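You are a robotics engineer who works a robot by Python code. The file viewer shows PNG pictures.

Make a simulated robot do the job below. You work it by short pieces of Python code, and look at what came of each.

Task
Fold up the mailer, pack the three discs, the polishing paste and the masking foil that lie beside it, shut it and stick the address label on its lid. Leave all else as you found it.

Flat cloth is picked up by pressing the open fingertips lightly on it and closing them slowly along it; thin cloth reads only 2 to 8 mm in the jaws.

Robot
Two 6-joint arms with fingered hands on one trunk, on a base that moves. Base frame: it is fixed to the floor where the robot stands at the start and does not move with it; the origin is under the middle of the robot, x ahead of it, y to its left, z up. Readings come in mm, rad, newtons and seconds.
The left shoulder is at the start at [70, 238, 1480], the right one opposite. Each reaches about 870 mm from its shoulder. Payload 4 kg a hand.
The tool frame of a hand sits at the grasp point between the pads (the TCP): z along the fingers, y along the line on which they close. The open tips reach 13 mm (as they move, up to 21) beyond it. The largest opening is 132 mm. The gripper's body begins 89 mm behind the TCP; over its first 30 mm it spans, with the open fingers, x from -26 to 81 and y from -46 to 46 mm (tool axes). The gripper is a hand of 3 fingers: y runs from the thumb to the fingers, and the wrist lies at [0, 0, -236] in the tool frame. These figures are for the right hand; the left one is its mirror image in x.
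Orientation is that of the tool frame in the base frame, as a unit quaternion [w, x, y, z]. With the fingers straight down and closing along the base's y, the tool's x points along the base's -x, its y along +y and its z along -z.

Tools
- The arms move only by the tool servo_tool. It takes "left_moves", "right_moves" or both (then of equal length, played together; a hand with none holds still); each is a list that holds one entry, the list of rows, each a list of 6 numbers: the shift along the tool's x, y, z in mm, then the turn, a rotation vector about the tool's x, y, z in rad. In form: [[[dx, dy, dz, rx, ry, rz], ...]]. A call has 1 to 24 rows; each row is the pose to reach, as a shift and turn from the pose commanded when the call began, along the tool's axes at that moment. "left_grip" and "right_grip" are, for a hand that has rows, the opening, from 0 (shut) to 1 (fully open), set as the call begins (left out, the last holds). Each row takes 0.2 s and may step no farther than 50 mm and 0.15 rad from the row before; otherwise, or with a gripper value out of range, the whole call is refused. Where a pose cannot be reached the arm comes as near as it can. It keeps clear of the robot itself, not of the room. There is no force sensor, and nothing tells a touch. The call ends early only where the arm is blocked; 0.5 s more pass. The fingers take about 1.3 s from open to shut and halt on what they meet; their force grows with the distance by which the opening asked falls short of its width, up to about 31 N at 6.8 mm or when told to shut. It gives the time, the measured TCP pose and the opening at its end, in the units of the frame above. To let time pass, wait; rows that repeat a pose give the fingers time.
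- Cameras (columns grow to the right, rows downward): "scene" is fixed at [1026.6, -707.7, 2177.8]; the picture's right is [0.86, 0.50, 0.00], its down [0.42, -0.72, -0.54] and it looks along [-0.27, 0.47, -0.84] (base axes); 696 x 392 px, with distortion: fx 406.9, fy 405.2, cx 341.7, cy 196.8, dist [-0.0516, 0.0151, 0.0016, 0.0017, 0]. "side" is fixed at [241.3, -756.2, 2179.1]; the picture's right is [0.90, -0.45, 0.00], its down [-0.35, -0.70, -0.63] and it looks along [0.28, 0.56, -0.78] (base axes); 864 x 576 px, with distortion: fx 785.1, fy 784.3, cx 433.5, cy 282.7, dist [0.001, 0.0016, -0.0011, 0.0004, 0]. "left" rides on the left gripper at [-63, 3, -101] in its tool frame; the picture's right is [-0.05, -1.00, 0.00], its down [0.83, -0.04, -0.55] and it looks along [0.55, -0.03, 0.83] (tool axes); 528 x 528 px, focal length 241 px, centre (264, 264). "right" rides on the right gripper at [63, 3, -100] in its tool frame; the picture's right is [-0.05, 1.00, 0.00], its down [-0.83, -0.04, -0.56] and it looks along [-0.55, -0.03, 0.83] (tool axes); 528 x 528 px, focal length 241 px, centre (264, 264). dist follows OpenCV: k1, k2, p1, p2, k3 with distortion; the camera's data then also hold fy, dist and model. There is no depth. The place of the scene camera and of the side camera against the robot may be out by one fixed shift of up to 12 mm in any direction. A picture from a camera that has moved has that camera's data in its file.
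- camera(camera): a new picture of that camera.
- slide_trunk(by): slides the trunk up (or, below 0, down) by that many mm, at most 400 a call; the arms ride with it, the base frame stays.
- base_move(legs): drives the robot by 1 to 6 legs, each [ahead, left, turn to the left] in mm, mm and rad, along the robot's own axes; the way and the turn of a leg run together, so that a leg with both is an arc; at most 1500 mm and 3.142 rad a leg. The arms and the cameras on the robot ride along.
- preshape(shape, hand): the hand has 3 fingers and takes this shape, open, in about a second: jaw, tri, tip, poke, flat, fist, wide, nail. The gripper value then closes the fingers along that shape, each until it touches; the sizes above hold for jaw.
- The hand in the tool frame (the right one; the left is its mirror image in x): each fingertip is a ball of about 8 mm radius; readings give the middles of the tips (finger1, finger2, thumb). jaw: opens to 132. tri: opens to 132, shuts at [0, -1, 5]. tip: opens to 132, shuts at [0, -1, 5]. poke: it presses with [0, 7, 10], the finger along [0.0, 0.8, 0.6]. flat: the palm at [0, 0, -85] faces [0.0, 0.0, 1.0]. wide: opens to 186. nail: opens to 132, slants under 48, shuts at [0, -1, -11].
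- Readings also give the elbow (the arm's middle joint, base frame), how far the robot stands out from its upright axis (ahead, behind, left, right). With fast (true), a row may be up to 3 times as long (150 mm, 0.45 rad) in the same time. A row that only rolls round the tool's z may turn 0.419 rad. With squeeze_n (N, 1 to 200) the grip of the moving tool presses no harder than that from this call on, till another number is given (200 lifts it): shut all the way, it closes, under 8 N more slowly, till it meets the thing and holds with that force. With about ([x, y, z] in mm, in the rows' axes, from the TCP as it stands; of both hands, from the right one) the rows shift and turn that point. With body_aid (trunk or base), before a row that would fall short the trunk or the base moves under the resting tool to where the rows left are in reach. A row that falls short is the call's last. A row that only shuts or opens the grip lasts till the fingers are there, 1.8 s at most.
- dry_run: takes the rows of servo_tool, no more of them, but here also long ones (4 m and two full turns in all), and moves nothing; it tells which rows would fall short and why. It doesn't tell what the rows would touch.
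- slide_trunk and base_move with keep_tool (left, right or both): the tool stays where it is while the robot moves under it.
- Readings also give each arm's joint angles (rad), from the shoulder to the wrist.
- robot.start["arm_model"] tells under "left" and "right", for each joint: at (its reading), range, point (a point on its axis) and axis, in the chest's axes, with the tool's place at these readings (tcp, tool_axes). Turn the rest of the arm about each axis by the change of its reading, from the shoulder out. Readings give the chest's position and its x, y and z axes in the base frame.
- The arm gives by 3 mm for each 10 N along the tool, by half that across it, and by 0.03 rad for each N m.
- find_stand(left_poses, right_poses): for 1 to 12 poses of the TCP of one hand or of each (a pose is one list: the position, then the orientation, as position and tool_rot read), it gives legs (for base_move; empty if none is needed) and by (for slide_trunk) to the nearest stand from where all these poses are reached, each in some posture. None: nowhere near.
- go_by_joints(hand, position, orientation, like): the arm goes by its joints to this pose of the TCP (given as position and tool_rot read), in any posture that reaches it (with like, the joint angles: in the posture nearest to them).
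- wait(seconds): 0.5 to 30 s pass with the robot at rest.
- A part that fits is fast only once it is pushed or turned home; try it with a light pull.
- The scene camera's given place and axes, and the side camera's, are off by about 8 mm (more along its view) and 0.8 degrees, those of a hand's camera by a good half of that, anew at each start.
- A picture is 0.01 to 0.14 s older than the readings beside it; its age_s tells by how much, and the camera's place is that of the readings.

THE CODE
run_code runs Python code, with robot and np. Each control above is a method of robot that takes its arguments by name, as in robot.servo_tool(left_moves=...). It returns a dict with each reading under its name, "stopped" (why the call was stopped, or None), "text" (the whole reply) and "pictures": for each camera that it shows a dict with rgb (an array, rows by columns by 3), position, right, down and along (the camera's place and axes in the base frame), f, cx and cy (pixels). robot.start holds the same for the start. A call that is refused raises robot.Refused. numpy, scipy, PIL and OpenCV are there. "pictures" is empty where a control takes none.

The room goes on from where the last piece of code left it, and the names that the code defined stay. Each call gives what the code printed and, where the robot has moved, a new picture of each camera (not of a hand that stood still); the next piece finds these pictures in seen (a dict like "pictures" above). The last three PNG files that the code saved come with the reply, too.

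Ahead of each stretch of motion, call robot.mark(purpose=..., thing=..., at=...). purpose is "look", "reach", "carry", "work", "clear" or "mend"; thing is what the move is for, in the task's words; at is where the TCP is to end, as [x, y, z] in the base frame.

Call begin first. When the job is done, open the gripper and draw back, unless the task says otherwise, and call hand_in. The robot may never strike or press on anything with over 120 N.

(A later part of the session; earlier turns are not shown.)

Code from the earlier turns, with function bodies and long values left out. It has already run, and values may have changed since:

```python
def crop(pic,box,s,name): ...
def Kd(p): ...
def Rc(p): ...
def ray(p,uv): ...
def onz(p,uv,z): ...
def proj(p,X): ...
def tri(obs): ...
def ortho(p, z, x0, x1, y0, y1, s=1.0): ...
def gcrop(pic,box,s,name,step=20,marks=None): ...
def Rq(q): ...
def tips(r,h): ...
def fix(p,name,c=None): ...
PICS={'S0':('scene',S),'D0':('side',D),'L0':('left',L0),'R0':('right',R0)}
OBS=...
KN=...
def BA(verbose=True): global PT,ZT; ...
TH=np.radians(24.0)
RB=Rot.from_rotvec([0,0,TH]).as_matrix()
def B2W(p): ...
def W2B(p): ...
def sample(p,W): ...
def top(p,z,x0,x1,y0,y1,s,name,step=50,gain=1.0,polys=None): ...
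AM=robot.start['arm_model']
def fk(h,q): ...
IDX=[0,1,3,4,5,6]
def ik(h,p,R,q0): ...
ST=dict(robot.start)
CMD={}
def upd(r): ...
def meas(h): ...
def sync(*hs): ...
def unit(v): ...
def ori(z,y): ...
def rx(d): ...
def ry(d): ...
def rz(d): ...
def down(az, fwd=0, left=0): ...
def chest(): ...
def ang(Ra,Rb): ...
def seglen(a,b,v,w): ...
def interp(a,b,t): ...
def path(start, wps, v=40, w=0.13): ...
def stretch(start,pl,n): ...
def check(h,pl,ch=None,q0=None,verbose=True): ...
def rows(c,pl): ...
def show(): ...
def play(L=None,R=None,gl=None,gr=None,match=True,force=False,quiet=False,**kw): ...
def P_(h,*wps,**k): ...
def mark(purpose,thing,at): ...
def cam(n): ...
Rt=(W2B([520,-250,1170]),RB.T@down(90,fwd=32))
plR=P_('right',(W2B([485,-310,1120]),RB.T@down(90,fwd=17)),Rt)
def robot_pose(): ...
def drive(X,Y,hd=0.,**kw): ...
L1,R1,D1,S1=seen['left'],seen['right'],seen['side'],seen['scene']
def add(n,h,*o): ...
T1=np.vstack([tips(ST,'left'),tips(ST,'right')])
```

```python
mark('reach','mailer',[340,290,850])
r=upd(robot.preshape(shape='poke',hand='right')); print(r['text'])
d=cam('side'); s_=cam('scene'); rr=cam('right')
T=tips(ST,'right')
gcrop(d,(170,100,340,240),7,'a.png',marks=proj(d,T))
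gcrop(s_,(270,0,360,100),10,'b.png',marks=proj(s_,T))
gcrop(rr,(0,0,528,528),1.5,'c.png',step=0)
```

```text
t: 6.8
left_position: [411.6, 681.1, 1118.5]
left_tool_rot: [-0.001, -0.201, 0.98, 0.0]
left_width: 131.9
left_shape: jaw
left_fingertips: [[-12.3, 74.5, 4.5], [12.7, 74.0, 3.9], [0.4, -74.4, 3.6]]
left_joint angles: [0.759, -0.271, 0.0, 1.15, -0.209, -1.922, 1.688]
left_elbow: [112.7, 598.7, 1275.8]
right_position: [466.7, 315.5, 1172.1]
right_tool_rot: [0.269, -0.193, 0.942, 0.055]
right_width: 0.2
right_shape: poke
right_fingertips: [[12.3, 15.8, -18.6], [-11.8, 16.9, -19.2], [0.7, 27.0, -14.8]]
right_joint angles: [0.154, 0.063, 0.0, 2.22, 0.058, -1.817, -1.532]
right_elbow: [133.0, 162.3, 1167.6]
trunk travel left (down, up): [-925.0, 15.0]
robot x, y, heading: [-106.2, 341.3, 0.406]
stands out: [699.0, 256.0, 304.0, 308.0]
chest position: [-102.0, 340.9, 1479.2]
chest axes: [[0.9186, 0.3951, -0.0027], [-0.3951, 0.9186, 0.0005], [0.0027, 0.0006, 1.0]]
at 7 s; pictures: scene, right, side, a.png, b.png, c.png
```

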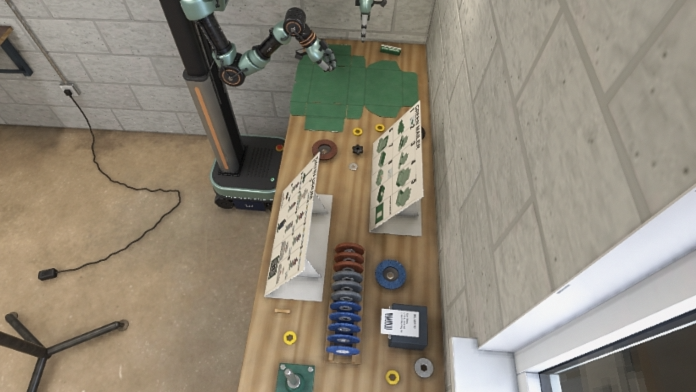

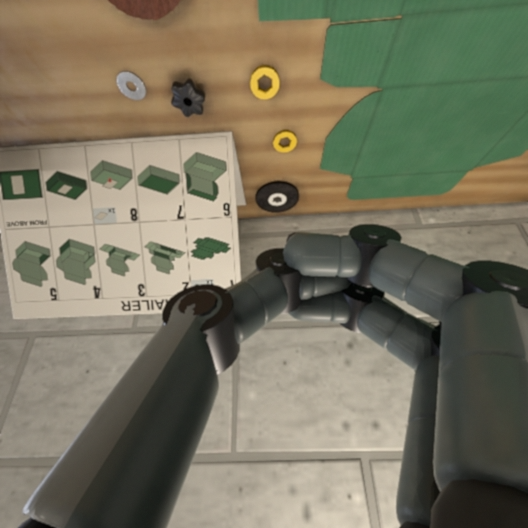

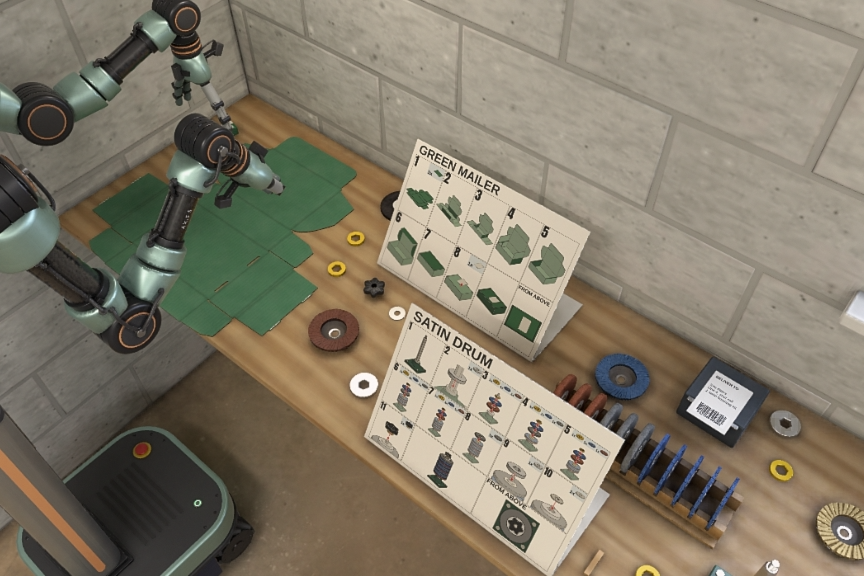

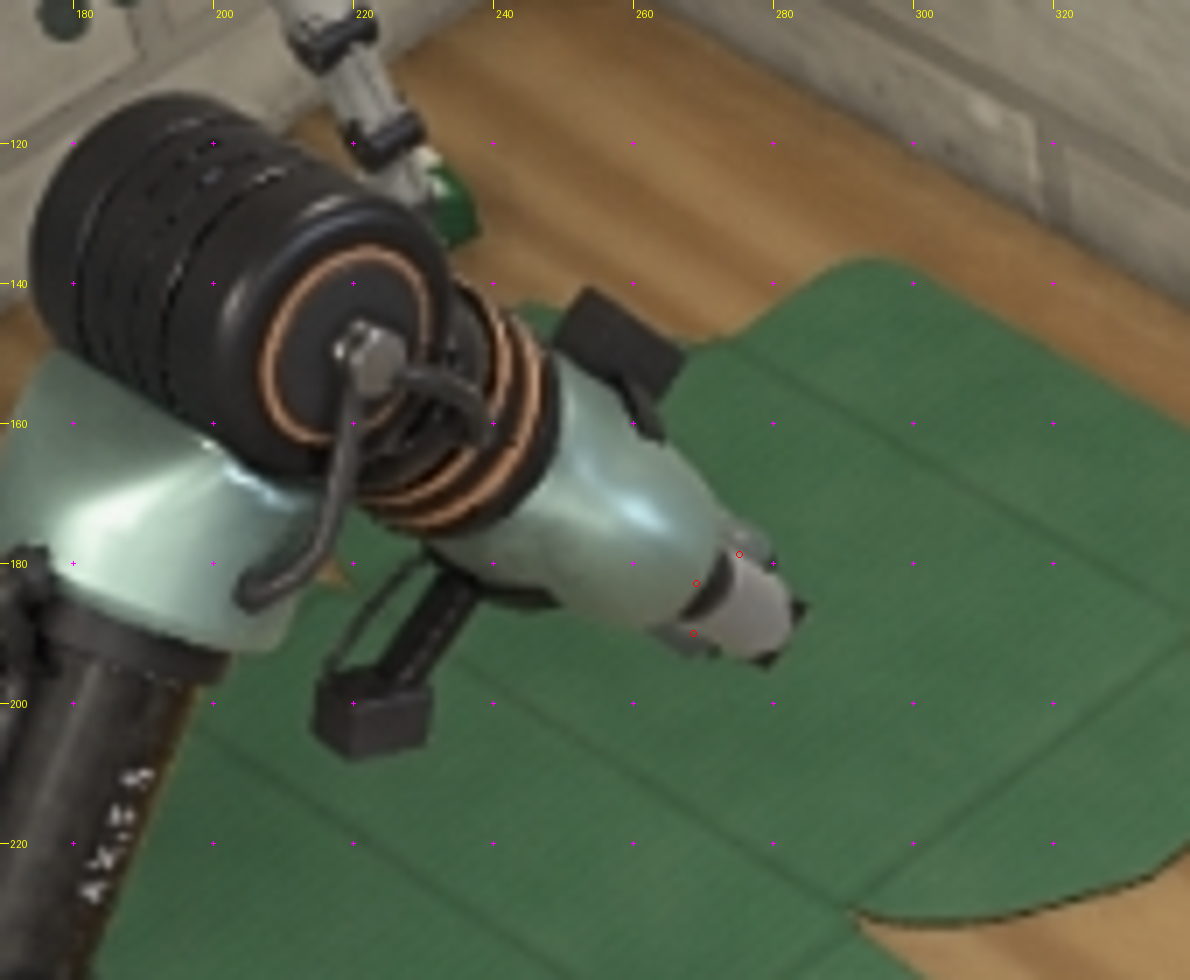

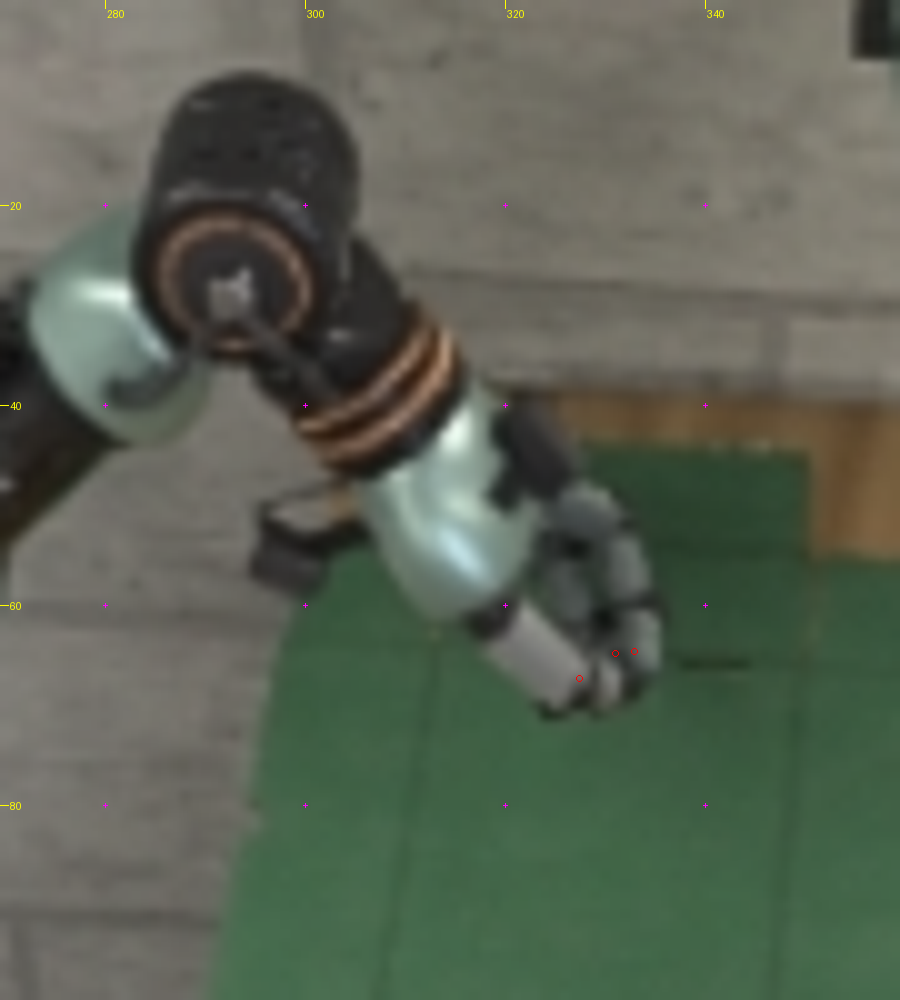

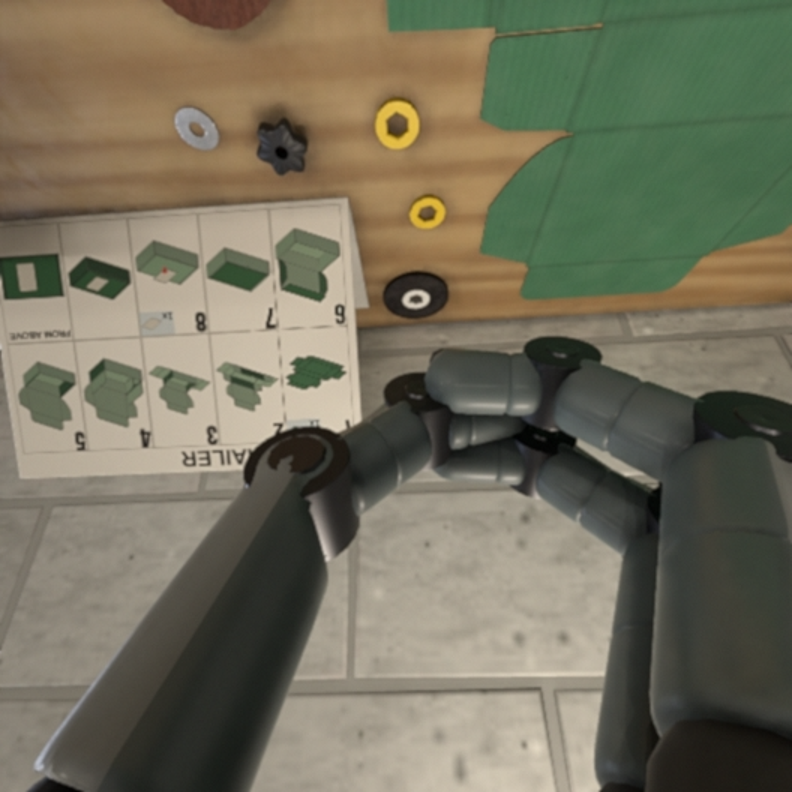

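```python
r=upd(robot.preshape(shape='nail',hand='right')); print(ST['right_fingertips'],ST['right_width'])
sync()
Lh=([545,450,ZT+32],down(90,fwd=0))
Rh=([335,275,ZT+35],rz(15)@down(0,fwd=22))
plL=P_('left',([590,452,1000],None),Lh,v=35)
plR=P_('right',([420,210,1020],rz(8)@down(40,fwd=26)),Rh,v=35)
check('left',plL);check('right',plR)
```

```text
[[11.6, 72.1, 6.1], [-12.2, 72.4, 5.5], [-0.2, -71.9, 6.3]] 131.2
left n 8 ikerr 0.0 margin 0.10 jump 0.08 armYmax 575 armZmin 1064 q [0.33, -0.27, 0.0, 1.06, -0.26, -1.41, 1.72]
right n 12 ikerr 26.9 margin 0.00 jump 0.11 armYmax 315 armZmin 1038 q [-0.61, -0.4, 0.0, 1.88, -0.03, -0.92, -0.57]
at 8 s; pictures: scene, right, side
```

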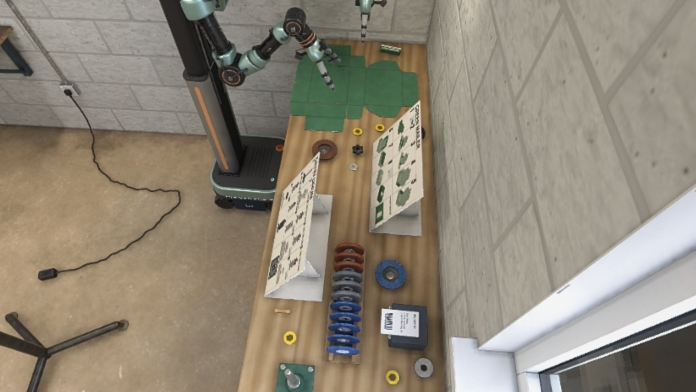

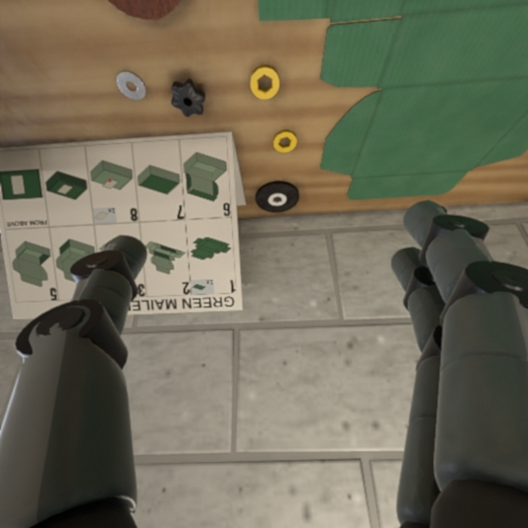

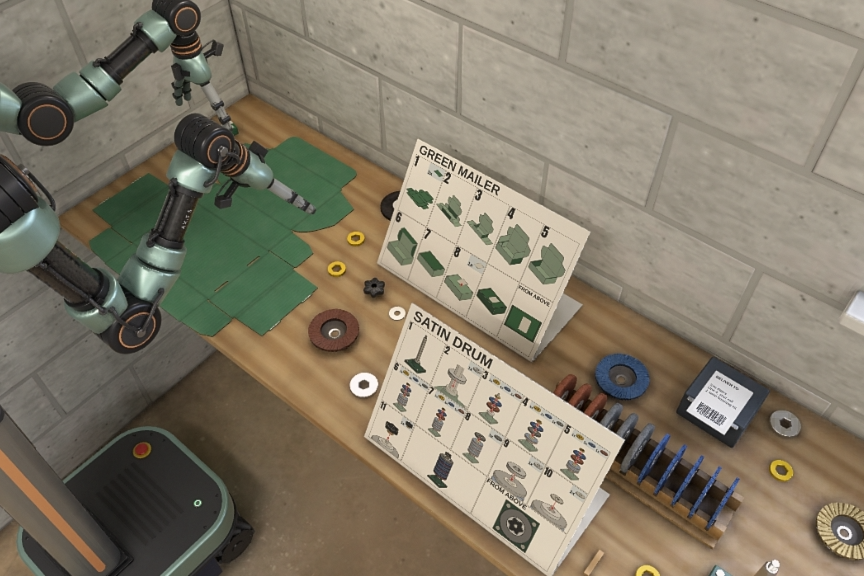

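```python
Rh=([338,285,ZT+30],rz(10)@down(0,fwd=26,left=14))
plR=P_('right',([420,200,1020],rz(5)@down(40,fwd=28,left=7)),Rh,v=35)
check('right',plR)
mark('reach','mailer',Rh[0])
play(L=plL,R=plR,gl=0.75,gr=0.33)
print(ST['left_fingertips'],ST['right_fingertips'])
def btips(h): return W2B(tips(ST,h))
print(btips('left'),btips('right'))
```

```text
right n 13 ikerr 2.6 margin 0.00 jump 0.10 armYmax 315 armZmin 1032 q [-0.63, -0.4, 0.0, 1.86, 0.12, -0.88, -0.49]
left p [ 634.8  455.6 1094.5] cmd-meas [ -89.8   -5.6 -211.6] dang 0.8 w 96.7 q [0.674, -0.281, 0.0, 1.218, -0.232, -1.901, 1.674]
right p [ 516.5  127.4 1130.5] cmd-meas [-178.5  157.6 -249.6] dang 74.9 w 47.3 q [-0.012, -0.068, 0.0, 2.272, -0.024, -1.738, -1.37]
[[-11.9, 56.8, 5.2], [12.0, 57.3, 4.5], [0.6, -58.1, 5.3]] [[12.0, 27.6, -11.9], [-12.2, 26.8, -12.7], [0.3, -30.2, -7.2]]
[[ 647.5  512.2 1089.3]
 [ 623.6  513.1 1090. ]
 [ 633.3  397.5 1089.2]] [[ 506.   156.8 1139.2]
 [ 525.9  150.  1151.3]
 [ 506.6   98.1 1132.1]]
at 9 s; pictures: scene, right, left, side
```

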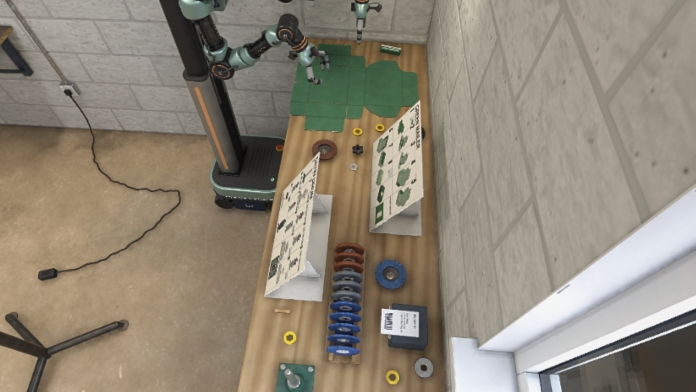

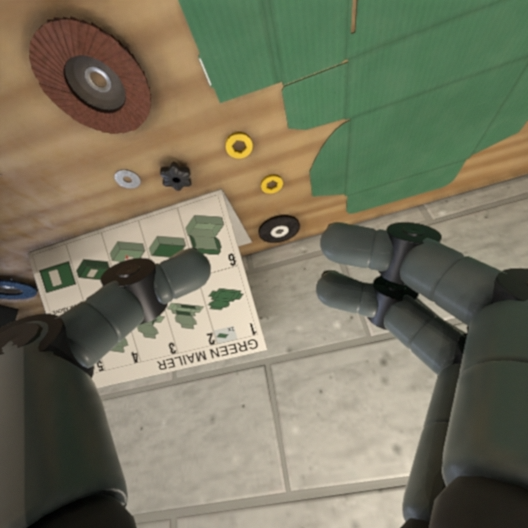

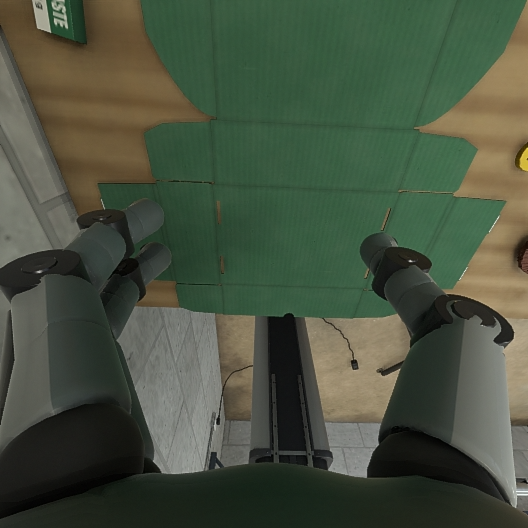

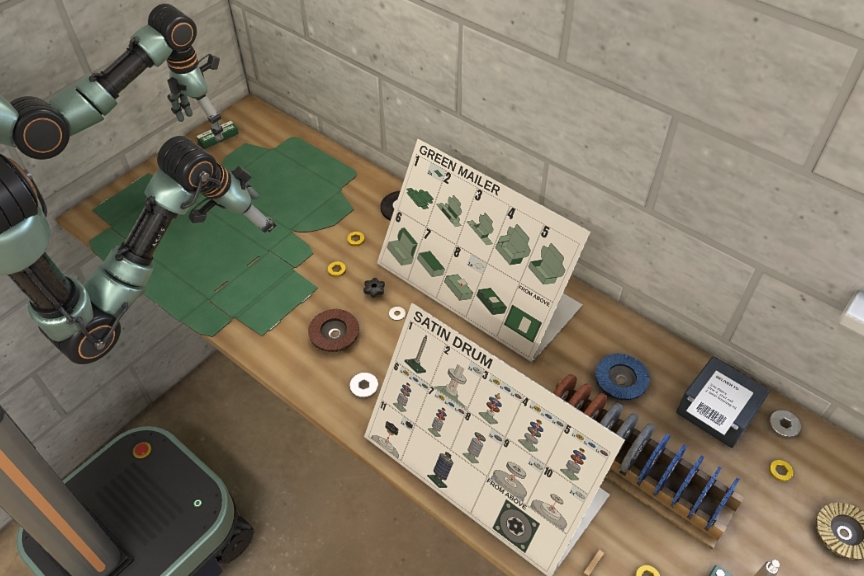

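```python
print(ST['text']); sync()
plL=P_('left',Lh,v=35); plR=P_('right',([420,200,1020],rz(5)@down(40,fwd=28,left=7)),Rh,v=35)
r=robot.dry_run(right_moves=[rows(CMD['right'],plR)]); print(r['text'])
gcrop(seen['right'],(0,190,528,400),2.6,'a.png')
```

```text
t: 9.5
left_position: [394.6, 674.4, 1094.5]
left_tool_rot: [-0.001, -0.201, 0.98, 0.0]
left_width: 96.7
left_shape: jaw
left_fingertips: [[-11.9, 56.8, 5.2], [12.0, 57.3, 4.5], [0.6, -58.1, 5.3]]
left_joint angles: [0.674, -0.281, 0.0, 1.218, -0.232, -1.901, 1.674]
left_elbow: [98.5, 589.9, 1256.1]
left hand out of reach, approached as far as the arm can: row 2 (row 2: the arm would meet the robot's body; short by 12.0 mm and 0.0 rad)
right_position: [420.0, 326.5, 1130.5]
right_tool_rot: [0.238, -0.085, 0.963, 0.098]
right_width: 47.3
right_shape: nail
right_fingertips: [[12.0, 27.6, -11.9], [-12.2, 26.8, -12.7], [0.3, -30.2, -7.2]]
right_joint angles: [-0.012, -0.068, 0.0, 2.272, -0.024, -1.738, -1.37]
right_elbow: [66.7, 180.3, 1160.0]
left joints allow a turn about the tool's z of: [4.538, -1.222]
right joints allow a turn about the tool's z of: [4.363, -1.571]
trunk travel left (down, up): [-925.0, 15.0]
robot x, y, heading: [-106.2, 341.4, 0.406]
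stands out: [682.0, 256.0, 305.0, 298.0]
chest position: [-102.1, 341.0, 1479.2]
chest axes: [[0.9186, 0.3951, -0.0027], [-0.3951, 0.9186, 0.0005], [0.0027, 0.0006, 1.0]]
right hand would fall short: row 2, 3, 4, 5, 6, 7, 8, 9, 10, 11 (row 2: the arm would meet the robot's body; short by 18.0 mm and 0.07 rad; no clear posture reaches the last pose from here; it does with the base 71.0 mm ahead and 71.0 to the left; it does with the tool turned by [0.105, 0.454, 0.244] rad about the base axes; with body_aid the robot looks for a place from which the rows are in reach)
right fingertips at the last pose, as now bent (base frame): [[206.0, 413.0, 903.0], [219.0, 394.0, 897.0], [167.0, 382.0, 871.0]]
at 9 s; pictures: scene, side, a.png
```

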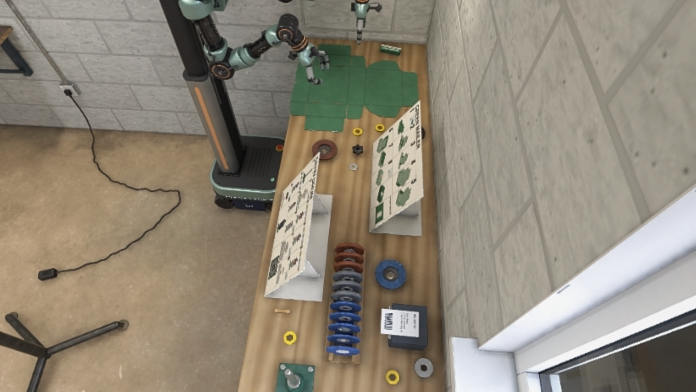

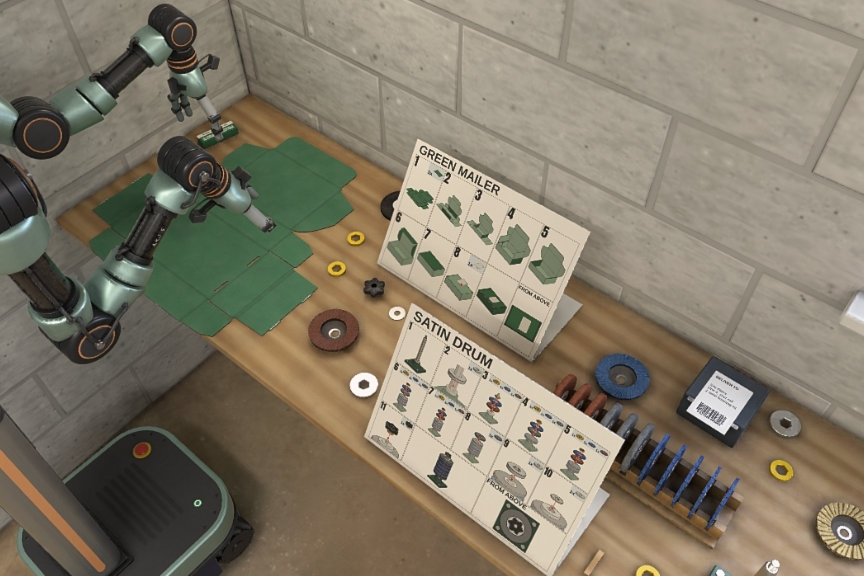

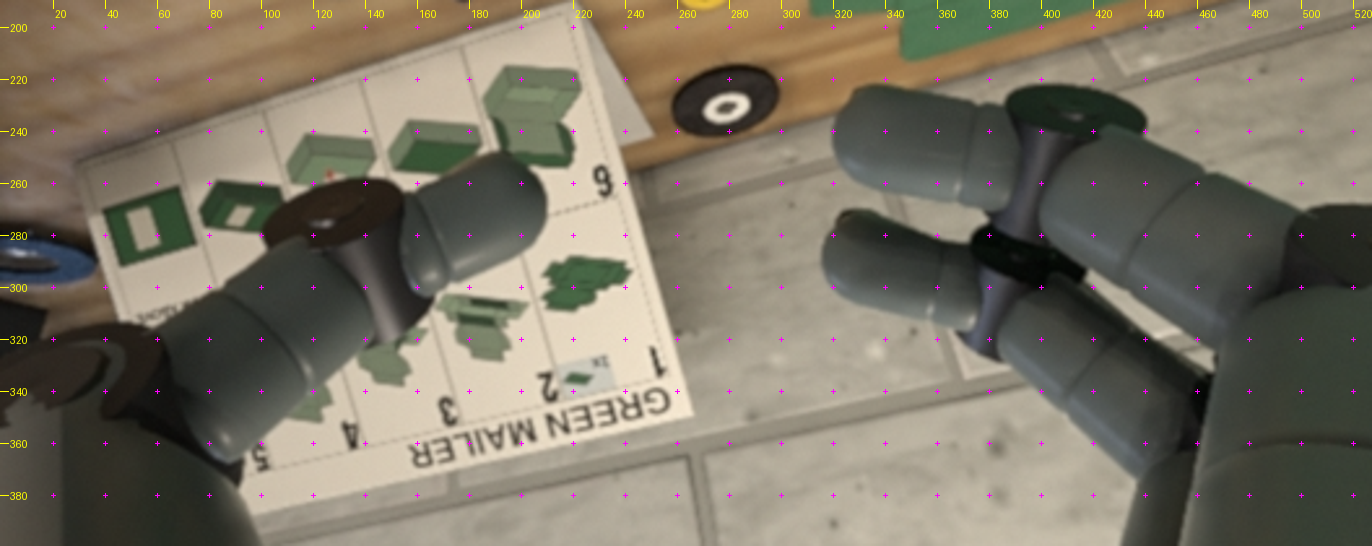

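```python
import time
def dry(h,pl):
    r=robot.dry_run(**{h+'_moves':[rows(CMD[h],pl)]}); return r
def pose_q(h,q):
    cp,cR=chest(); p,R,_=fk(h,q); return cR@p+cp,cR@R
t0=time.time()
q0=np.array(ST['right_joint angles'])
r=dry('right',[pose_q('right',q0+np.array([0,.1,0,0,0,0,0]))]); print({k:v for k,v in r.items() if k!='pictures'}, time.time()-t0)
import re
for j1 in [-0.7,-0.4,-0.1,0.2,0.5,0.8,1.1]:
    j4=np.clip(1.7-j1*0.7,0.5,2.2)
    qs=[np.array([j1,j2,0,j4,0,-1.3,-1.37]) for j2 in np.arange(0.1,-0.40,-0.025)]
    pl=[pose_q('right',(q0+qs[0])/2+np.array([0,.1,0,0,0,0,0]))]+[pose_q('right',q) for q in qs]
    r=dry('right',pl); m=re.search(r'short: row (\d+)',r['text'])
    print(j1, None if not m else round(qs[int(m.group(1))-2][1],3), r['text'][:170].replace('\n',' '))
print(time.time()-t0)
```

```text
{'stopped': None, 'text': 'every row is in reach\nright fingertips at the last pose, as now bent (base frame): [[410.0, 317.0, 1135.0], [430.0, 321.0, 1148.0], [434.0, 264.0, 1134.0]]', 'every row is in reach': '', 'right fingertips at the last pose, as now bent (base frame)': [[410.0, 317.0, 1135.0], [430.0, 321.0, 1148.0], [434.0, 264.0, 1134.0]]} 0.24269676208496094
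-0.7 -0.175 right hand would fall short: row 13, 14, 15, 16, 17, 18, 19, 20, 21 (row 13: the arm would meet the robot's body; short by 9.0 mm and 0.035 rad; no clear posture reaches 
-0.4 -0.175 right hand would fall short: row 13, 14, 15, 16, 17, 18, 19, 20, 21 (row 13: the arm would meet the robot's body; short by 6.0 mm and 0.017 rad; no clear posture reaches 
-0.1 -0.2 right hand would fall short: row 14, 15, 16, 17, 18, 19, 20, 21 (row 14: the arm would meet the robot's body; short by 15.0 mm and 0.035 rad; no clear posture reaches the
0.2 -0.175 right hand would fall short: row 13, 14, 15, 16, 17, 18, 19, 20, 21 (row 13: the arm would meet the robot's body; short by 6.0 mm and 0.017 rad; no clear posture reaches 
0.5 -0.225 right hand would fall short: row 15, 16, 17, 18, 19, 20, 21 (row 15: the arm would meet the robot's body; short by 4.0 mm and 0.0 rad; the last pose is in reach with the 
0.8 -0.325 right hand would fall short: row 19, 20, 21 (row 19: the arm would meet the robot's body; short by 18.0 mm and 0.017 rad; the last pose is in reach with the trunk moved b
1.1 -0.375 right hand would fall short: row 21 (row 21: the arm would meet the robot's body; short by 10.0 mm and 0.017 rad; the last pose is in reach with the trunk moved by -50.0 
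4.437606334686279
at 9 s; pictures: scene, side
```

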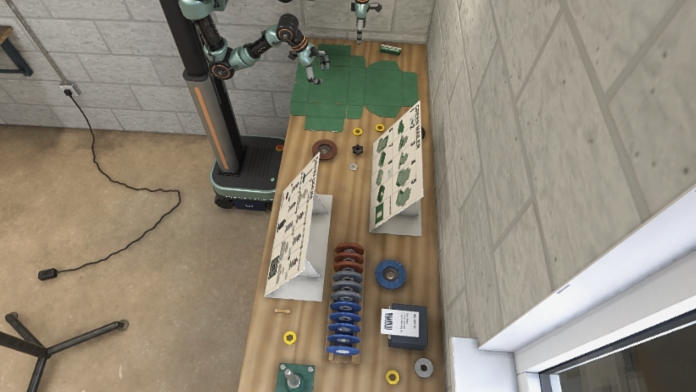

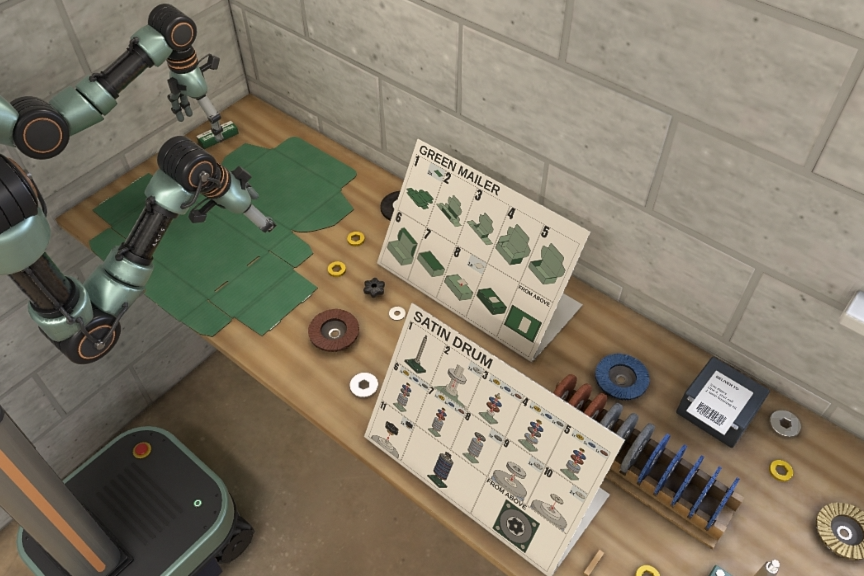

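```python
def j2min(j1): return np.interp(j1,[0.3,0.5,0.7,0.8,1.1],[-0.15,-0.2,-0.27,-0.30,-0.35])
def check(h,pl,ch=None,q0=None,verbose=True):
    cp,cR=ch or chest(); q=np.array(ST[h+'_joint angles'] if q0 is None else q0); worst=0;ymax=-1e9;mar=9;jump=0;zmin=1e9;sc=9;j6=9
    rg=np.array(AM[h]['range'])
    for p,R in pl:
        q2,e=ik(h,cR.T@(p-cp),cR.T@R,q); jump=max(jump,np.abs(q2-q).max()); q=q2; worst=max(worst,e)
        pts=fk(h,q)[2]@cR.T+cp
        ymax=max(ymax,pts[3,1]+72,pts[5,1]+62); zmin=min(zmin,pts[3,2]-65,pts[5,2]-55)
        mar=min(mar,np.minimum(q-rg[:,0],rg[:,1]-q)[IDX].min()); sc=min(sc,q[1]-j2min(q[0])); j6=min(j6,abs(q[5]))
    if verbose: print(h,'n',len(pl),'ikerr %.1f'%worst,'margin %.2f'%mar,'self %.2f'%sc,'|j6|>%.2f'%j6,'jump %.2f'%jump,'armYmax %.0f'%ymax,'armZmin %.0f'%zmin,'q',np.round(q,2).tolist())
    return worst,ymax,q
def dryall(pls,**kw):
    n=len(next(iter(pls.values()))); idx=sorted(set(np.linspace(0,n-1,min(n,24)).round().astype(int)))
    return robot.dry_run(**{h+'_moves':[rows(CMD[h],[pl[i] for i in idx])] for h,pl in pls.items()})['text']
def play(L=None,R=None,gl=None,gr=None,match=True,force=False,quiet=False,**kw):
    pls={h:pl for h,pl in (('left',L),('right',R)) if pl}
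    n=max(len(p) for p in pls.values())
    for h in pls:
        pls[h]=stretch(CMD[h],pls[h],n) if match else pls[h]+[pls[h][-1]]*(n-len(pls[h]))
        e,ym,_=check(h,pls[h],verbose=False)
        if not force and (e>4 or ym>728): check(h,pls[h]); raise Exception('plan not ok')
    if not force:
        t=dryall(pls)
        if 'fall short' in t: print(t); [check(h,pls[h]) for h in pls]; raise Exception('dry run not ok')
    k=int(np.ceil(n/24)); m=int(np.ceil(n/k))
    for i in range(0,n,m):
        a=dict(kw)
        for h,g in (('left',gl),('right',gr)):
            if h in pls:
                a[h+'_moves']=[rows(CMD[h],pls[h][i:i+m])]
                if g is not None and i==0: a[h+'_grip']=float(g)
        r=upd(robot.servo_tool(**a))
        if r['stopped'] or 'out of reach' in r['text']:
            print('STOPPED',r['stopped']); print(r['text']); sync(*pls); raise Exception('stopped')
        for h in pls: CMD[h]=pls[h][i:i+m][-1]
    if not quiet: show()
    return r
def tip_at(R,tip,P): return np.array(P,float)-R@np.array(tip,float)
mark('reach','mailer',[520,165,1130])
drive(30,393)
RL=down(90,fwd=8,left=-24)
Lh=(tip_at(RL,[0,8,5],[550,445,ZT+1.5+8+8]),RL)
RR=rz(12)@down(0,fwd=28,left=18)
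TH_N=np.array([0.3,-30.2,-7.2])
Rh=(tip_at(RR,TH_N,[322,280,ZT+12]),RR)
plL=P_('left',([600,470,1000],down(90,fwd=4,left=-14)),Lh,v=35); plR=P_('right',([430,215,1020],rz(5)@down(40,fwd=28,left=10)),Rh,v=35)
check('left',plL);check('right',plR)
mark('reach','mailer',Rh[0])
play(L=plL,R=plR,gl=0)
print(btips('left'),btips('right'))
```

```text
robot 24.6 389.7 0.18 None [680.0, 246.0, 310.0, 295.0]
left n 7 ikerr 0.0 margin 0.14 self -0.05 |j6|>1.19 jump 0.12 armYmax 642 armZmin 1035 q [0.29, -0.19, 0.0, 1.05, 0.24, -1.19, 1.57]
right n 12 ikerr 0.0 margin 0.25 self 0.00 |j6|>0.90 jump 0.11 armYmax 276 armZmin 1014 q [-0.52, -0.15, 0.0, 1.8, 0.37, -0.9, -0.41]
left hand would fall short: row 1, 2, 3, 4, 5, 6, 7, 8, 9, 10, 11, 12 (row 1: the arm would meet the robot's body; short by 6.0 mm and 0.017 rad; no clear posture reaches the last pose from here; it does with the base 0.0 mm ahead and -100.0 to the left; it does with the tool turned by [-0.087, -0.244, 0.052] rad about the base axes; with body_aid the robot looks for a place from which the rows are in reach)
left fingertips at the last pose, as now bent (base frame): [[317.0, 675.0, 850.0], [296.0, 664.0, 847.0], [349.0, 573.0, 895.0]]
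right fingertips at the last pose, as now bent (base frame): [[224.0, 415.0, 895.0], [238.0, 396.0, 887.0], [182.0, 381.0, 865.0]]
left n 12 ikerr 0.0 margin 0.13 self -0.05 |j6|>1.19 jump 0.07 armYmax 642 armZmin 1035 q [0.29, -0.19, 0.0, 1.05, 0.24, -1.19, 1.57]
right n 12 ikerr 0.0 margin 0.25 self 0.00 |j6|>0.90 jump 0.11 armYmax 276 armZmin 1014 q [-0.52, -0.15, 0.0, 1.8, 0.37, -0.9, -0.41]
Traceback (most recent call last):
  File "code16", line 50, in <module>
    play(L=plL,R=plR,gl=0)
    ~~~~^^^^^^^^^^^^^^^^^^
  File "code16", line 25, in play
    if 'fall short' in t: print(t); [check(h,pls[h]) for h in pls]; raise Exception('dry run not ok')
                                                                    ^^^^^^^^^^^^^^^^^^^^^^^^^^^^^^^^^
Exception: dry run not ok
at 11 s; pictures: scene, right, left, side
```

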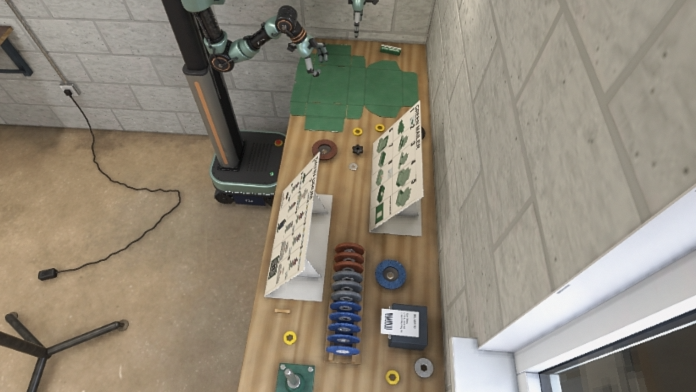

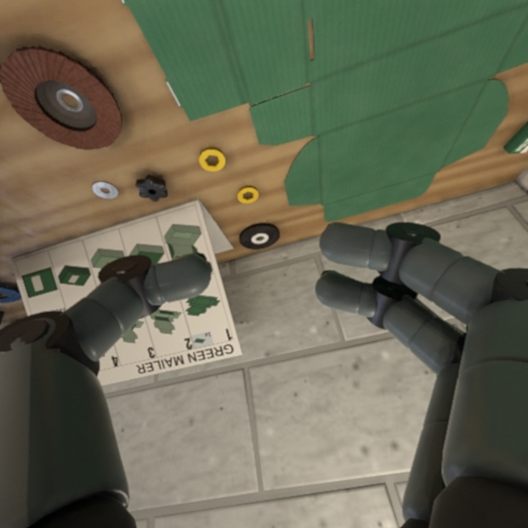

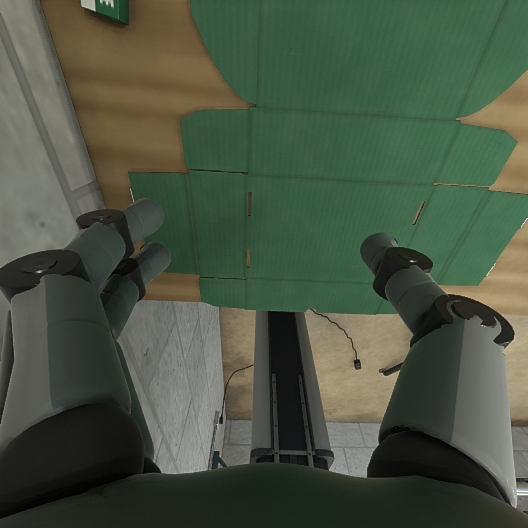

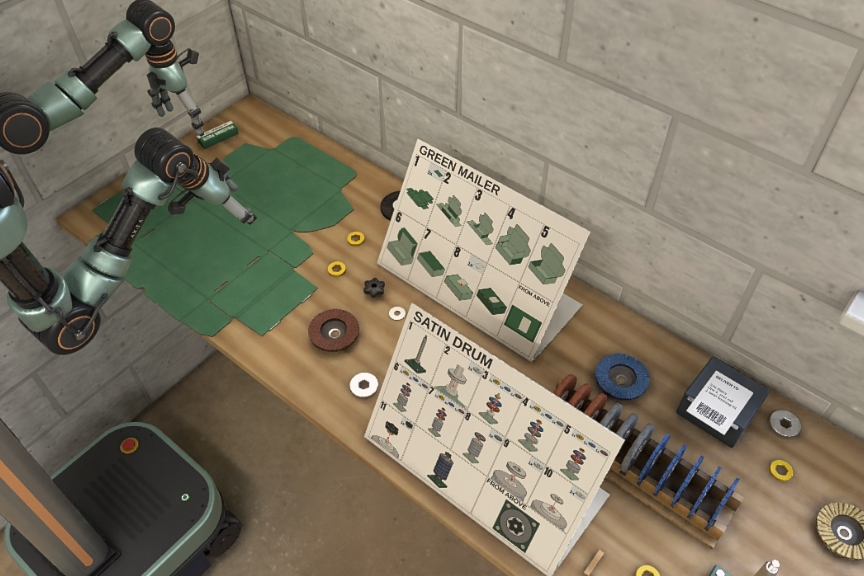

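```python
RL=down(90,fwd=8,left=-26)
Lh=(tip_at(RL,[0,8,5],[550,470,ZT+1.5+8+8]),RL)
plL=P_('left',([600,490,1020],down(90,fwd=3,left=-15)),Lh,v=35)
check('left',plL)
play(L=plL,R=plR,gl=0)
print(btips('left'),btips('right'))
```

```text
left n 8 ikerr 0.0 margin 0.15 self -0.01 |j6|>1.21 jump 0.11 armYmax 663 armZmin 1032 q [0.29, -0.13, 0.0, 1.07, 0.34, -1.21, 1.53]
left p [550.6 461.9 876.9] cmd-meas [-1.3  3.1 -0.6] dang 0.5 w 2.1 q [0.279, -0.133, 0.0, 1.08, 0.332, -1.22, 1.534]
right p [352.8 280.8 867. ] cmd-meas [-0.9  2.8  3.2] dang 0.2 w 42.7 q [-0.531, -0.154, 0.0, 1.794, 0.365, -0.894, -0.408]
[[563.3 467.5 871. ]
 [538.6 466.2 867.9]
 [551.2 449.7 878.7]] [[373.5 289.2 893.2]
 [378.  266.6 885.5]
 [319.6 275.4 864. ]]
at 15 s; pictures: scene, right, left, side
```

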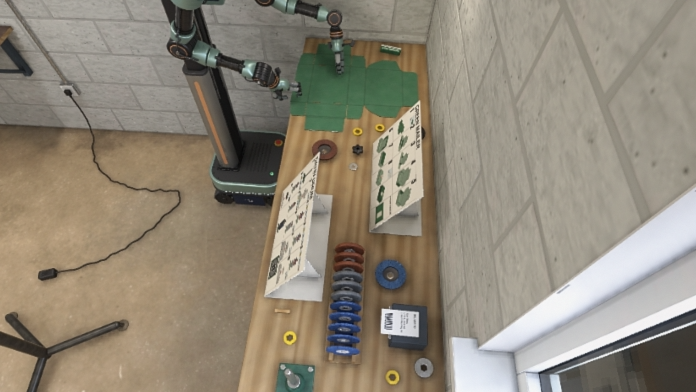

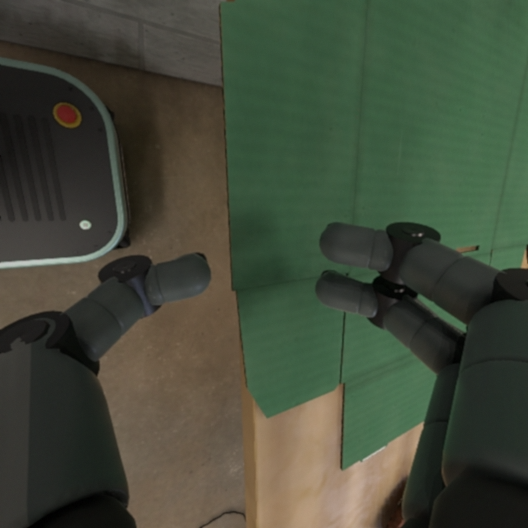

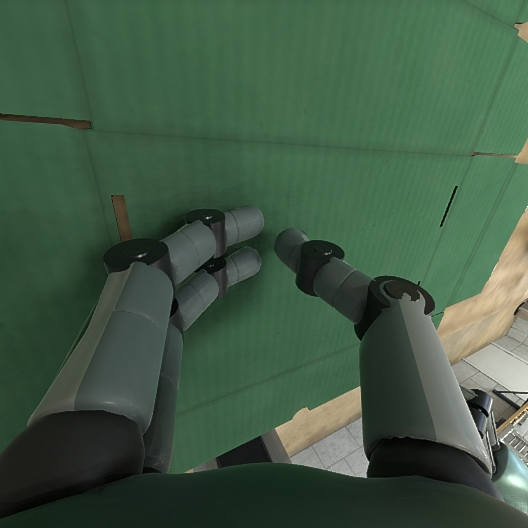

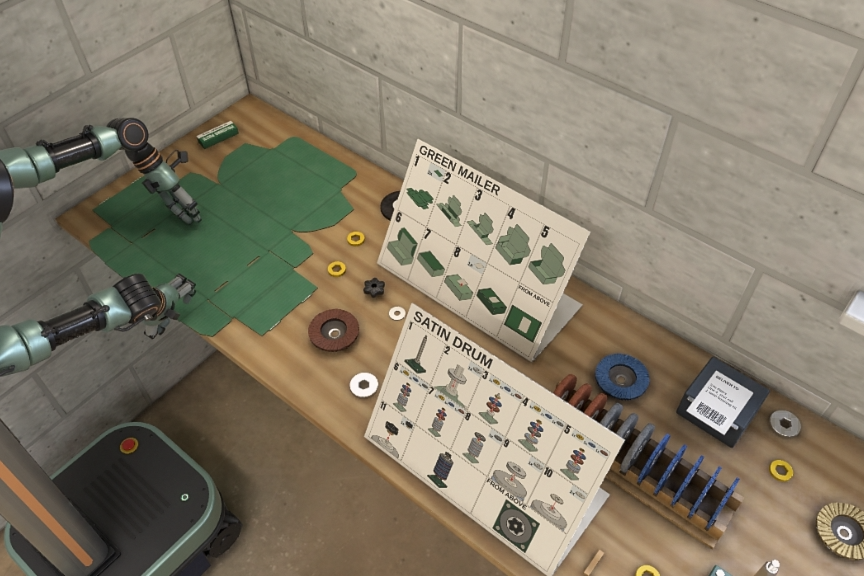

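```python
sync()
L2,R2=seen['left'],seen['right']
def intool(p,h,uv,x):
    pf=fix(p,h); o,v=ray(pf,uv); Rt=Rq(ST[h+'_tool_rot']); o=Rt.T@(o-np.array(ST[h+'_position'])); v=Rt.T@v
    return o+v*(x-o[0])/v[0]
print(ST['left_fingertips'],ST['right_fingertips'])
for nm,uv,x in [('f ball',(249,220),-12),('f2 ball',(247,262),12),('t ball',(290,243),0),('f dip',(205,217),-22),('f pip',(135,253),-24),('t dip',(324,248),-10),('t pip',(401,292),-12)]:
    print('L',nm,intool(L2,'left',uv,x))
for nm,uv,x in [('f ball',(337,242),12),('f2 ball',(331,288),-12),('t ball',(194,273),0),('f dip',(413,232),22),('f pip',(520,280),24),('t dip',(124,267),10),('t pip',(30,335),12)]:
    print('R',nm,intool(R2,'right',uv,x))
gcrop(L2,(80,170,460,340),3.6,'a.png',marks=proj(fix(L2,'left'),tips(ST,'left')))
gcrop(R2,(0,190,528,400),2.6,'b.png',marks=proj(fix(R2,'right'),tips(ST,'right')))
top(fix(L2,'left'),ZT+1.5,330,720,200,620,2.5,'c.png',gain=1.5)
```

```text
[[-12.2, 7.6, 4.6], [12.7, 7.8, 4.6], [-0.2, -11.8, 3.7]] [[11.9, 30.5, -10.6], [-12.4, 30.2, -10.6], [0.5, -31.3, -12.8]]
L f ball [-12.    8.6   4.6]
L f2 ball [12.   9.1  4.8]
L t ball [  0.  -12.5   6.3]
L f dip [-22.   24.1 -17.9]
L f pip [-24.   35.9 -48.2]
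L t dip [-10.  -23.6 -14.9]
L t pip [-12.  -41.5 -44. ]
R f ball [ 12.   29.8 -15.5]
R f2 ball [-12.   30.6 -13.3]
R t ball [  0.  -26.6 -14.4]
R f dip [ 22.   47.7 -29.2]
R f pip [ 24.   55.  -55.7]
R t dip [ 10.  -47.7 -22.9]
R t pip [ 12.  -55.2 -54.5]
at 15 s; pictures: a.png, b.png, c.png
```

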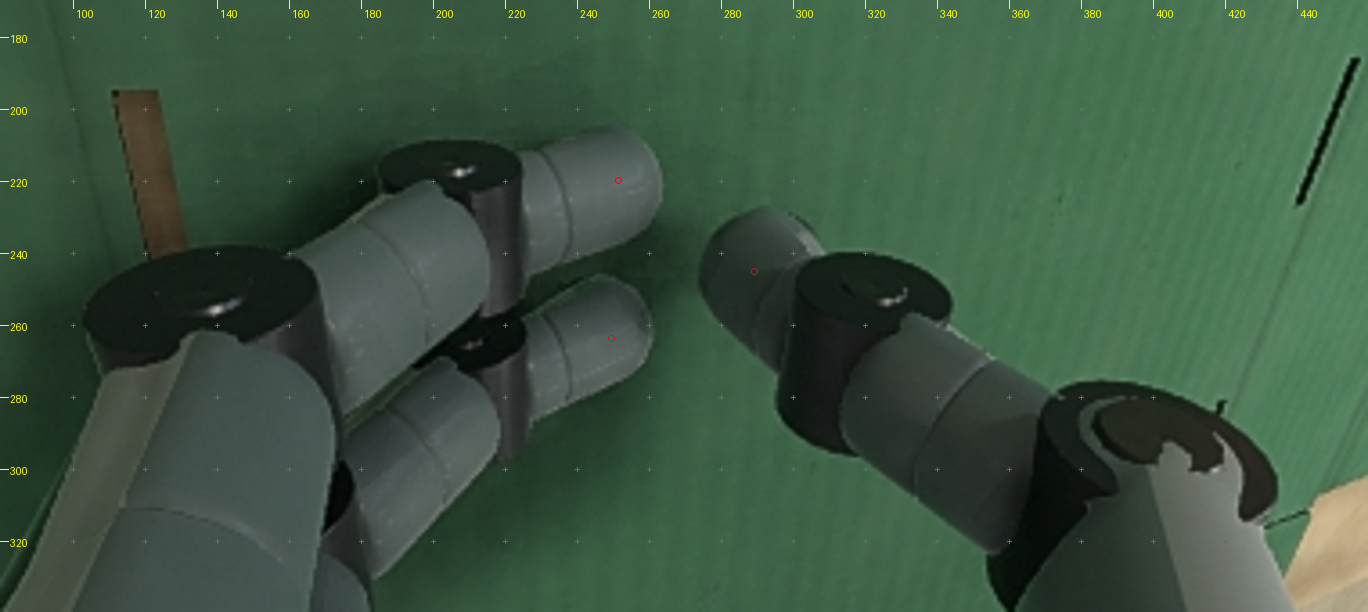

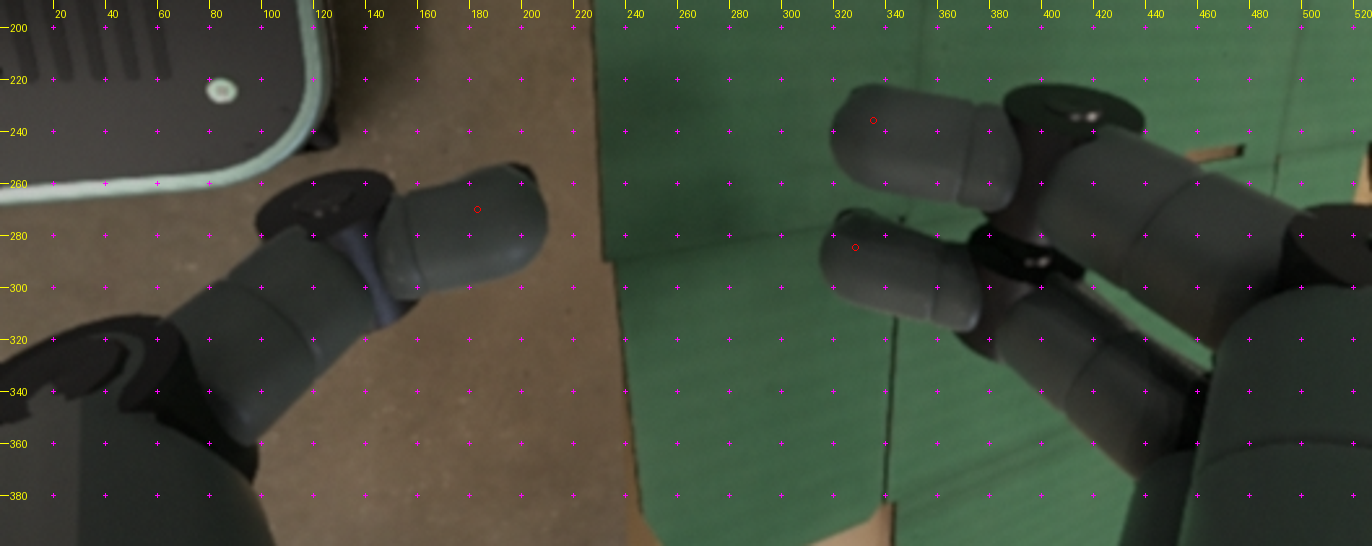

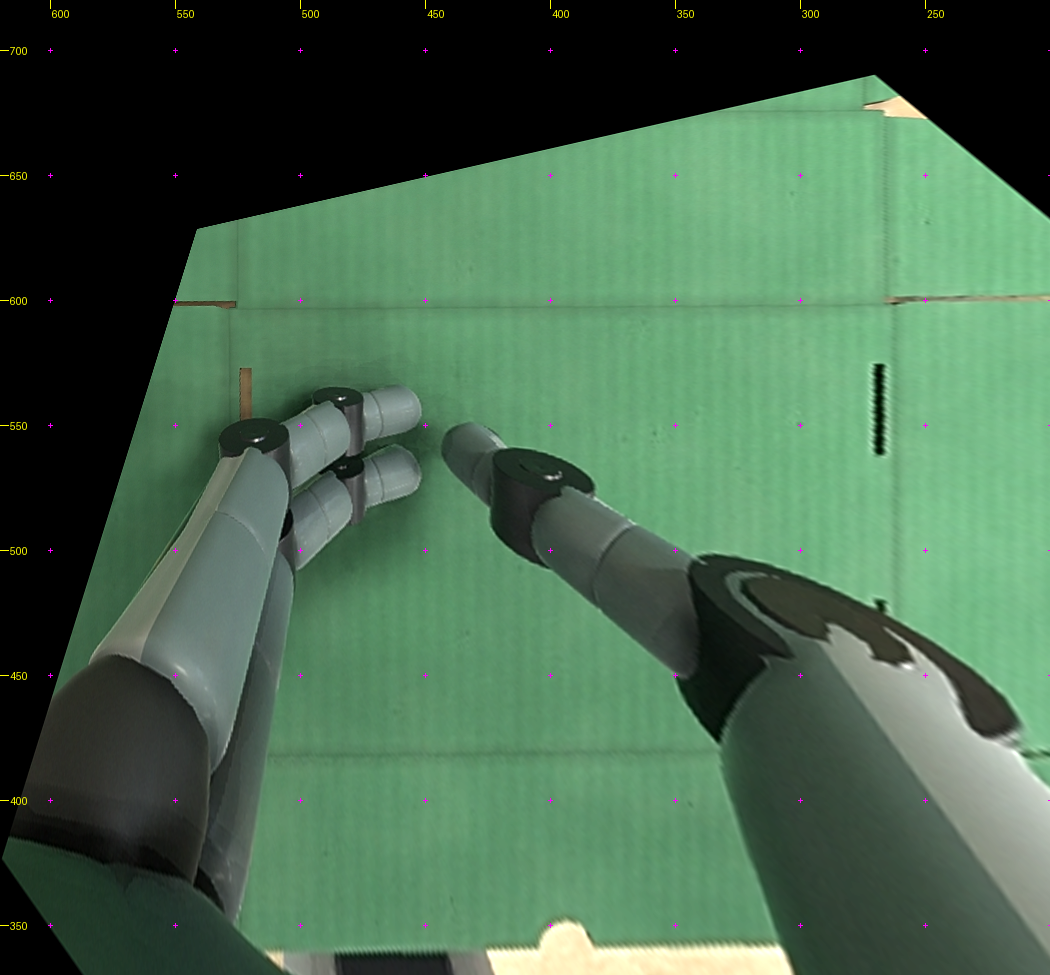

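```python
PICS.update({'L2':('left',L2),'R2':('right',R2)})
TL=tips(ST,'left');TR=tips(ST,'right')
for _ in range(2):
    KN+=[(TR[0],'R2',(337,242)),(TR[1],'R2',(331,287.5)),(TR[2],'R2',(193,273)),(TL[0],'L2',(249,220)),(TL[1],'L2',(247,262)),(TL[2],'L2',(290,243))]
add('slotRB',1,('L2',(448.7,205.7)))
BA()
top(fix(R2,'right'),ZT+1.5,300,560,60,460,2.5,'a.png',gain=1.5)
```

```text
ZT 852.1958186431015 cost 27.14919396353947
scene [22.6  4.4 -0.8] [ 0.7 -1.3 -1.1]
side [ 5.  -8.9 -4.1] [-0.7  0.2 -0.2]
left [-2.   3.9  0.3] [ 0.4 -0.3  0.3]
right [ 0.1 -2.4  4.6] [ 0.6 -0.5 -0.1]
[('corner', 'S0', array([-1.4,  0.1])), ('kn', 'D0', array([-0.4, -2.8])), ('kn', 'L2', array([ 0.4, -1.6])), ('kn', 'L2', array([-2.5,  0.7])), ('kn', 'L2', array([ 0.4, -1.6])), ('kn', 'L2', array([-2.5,  0.7]))]
at 15 s; pictures: a.png
```

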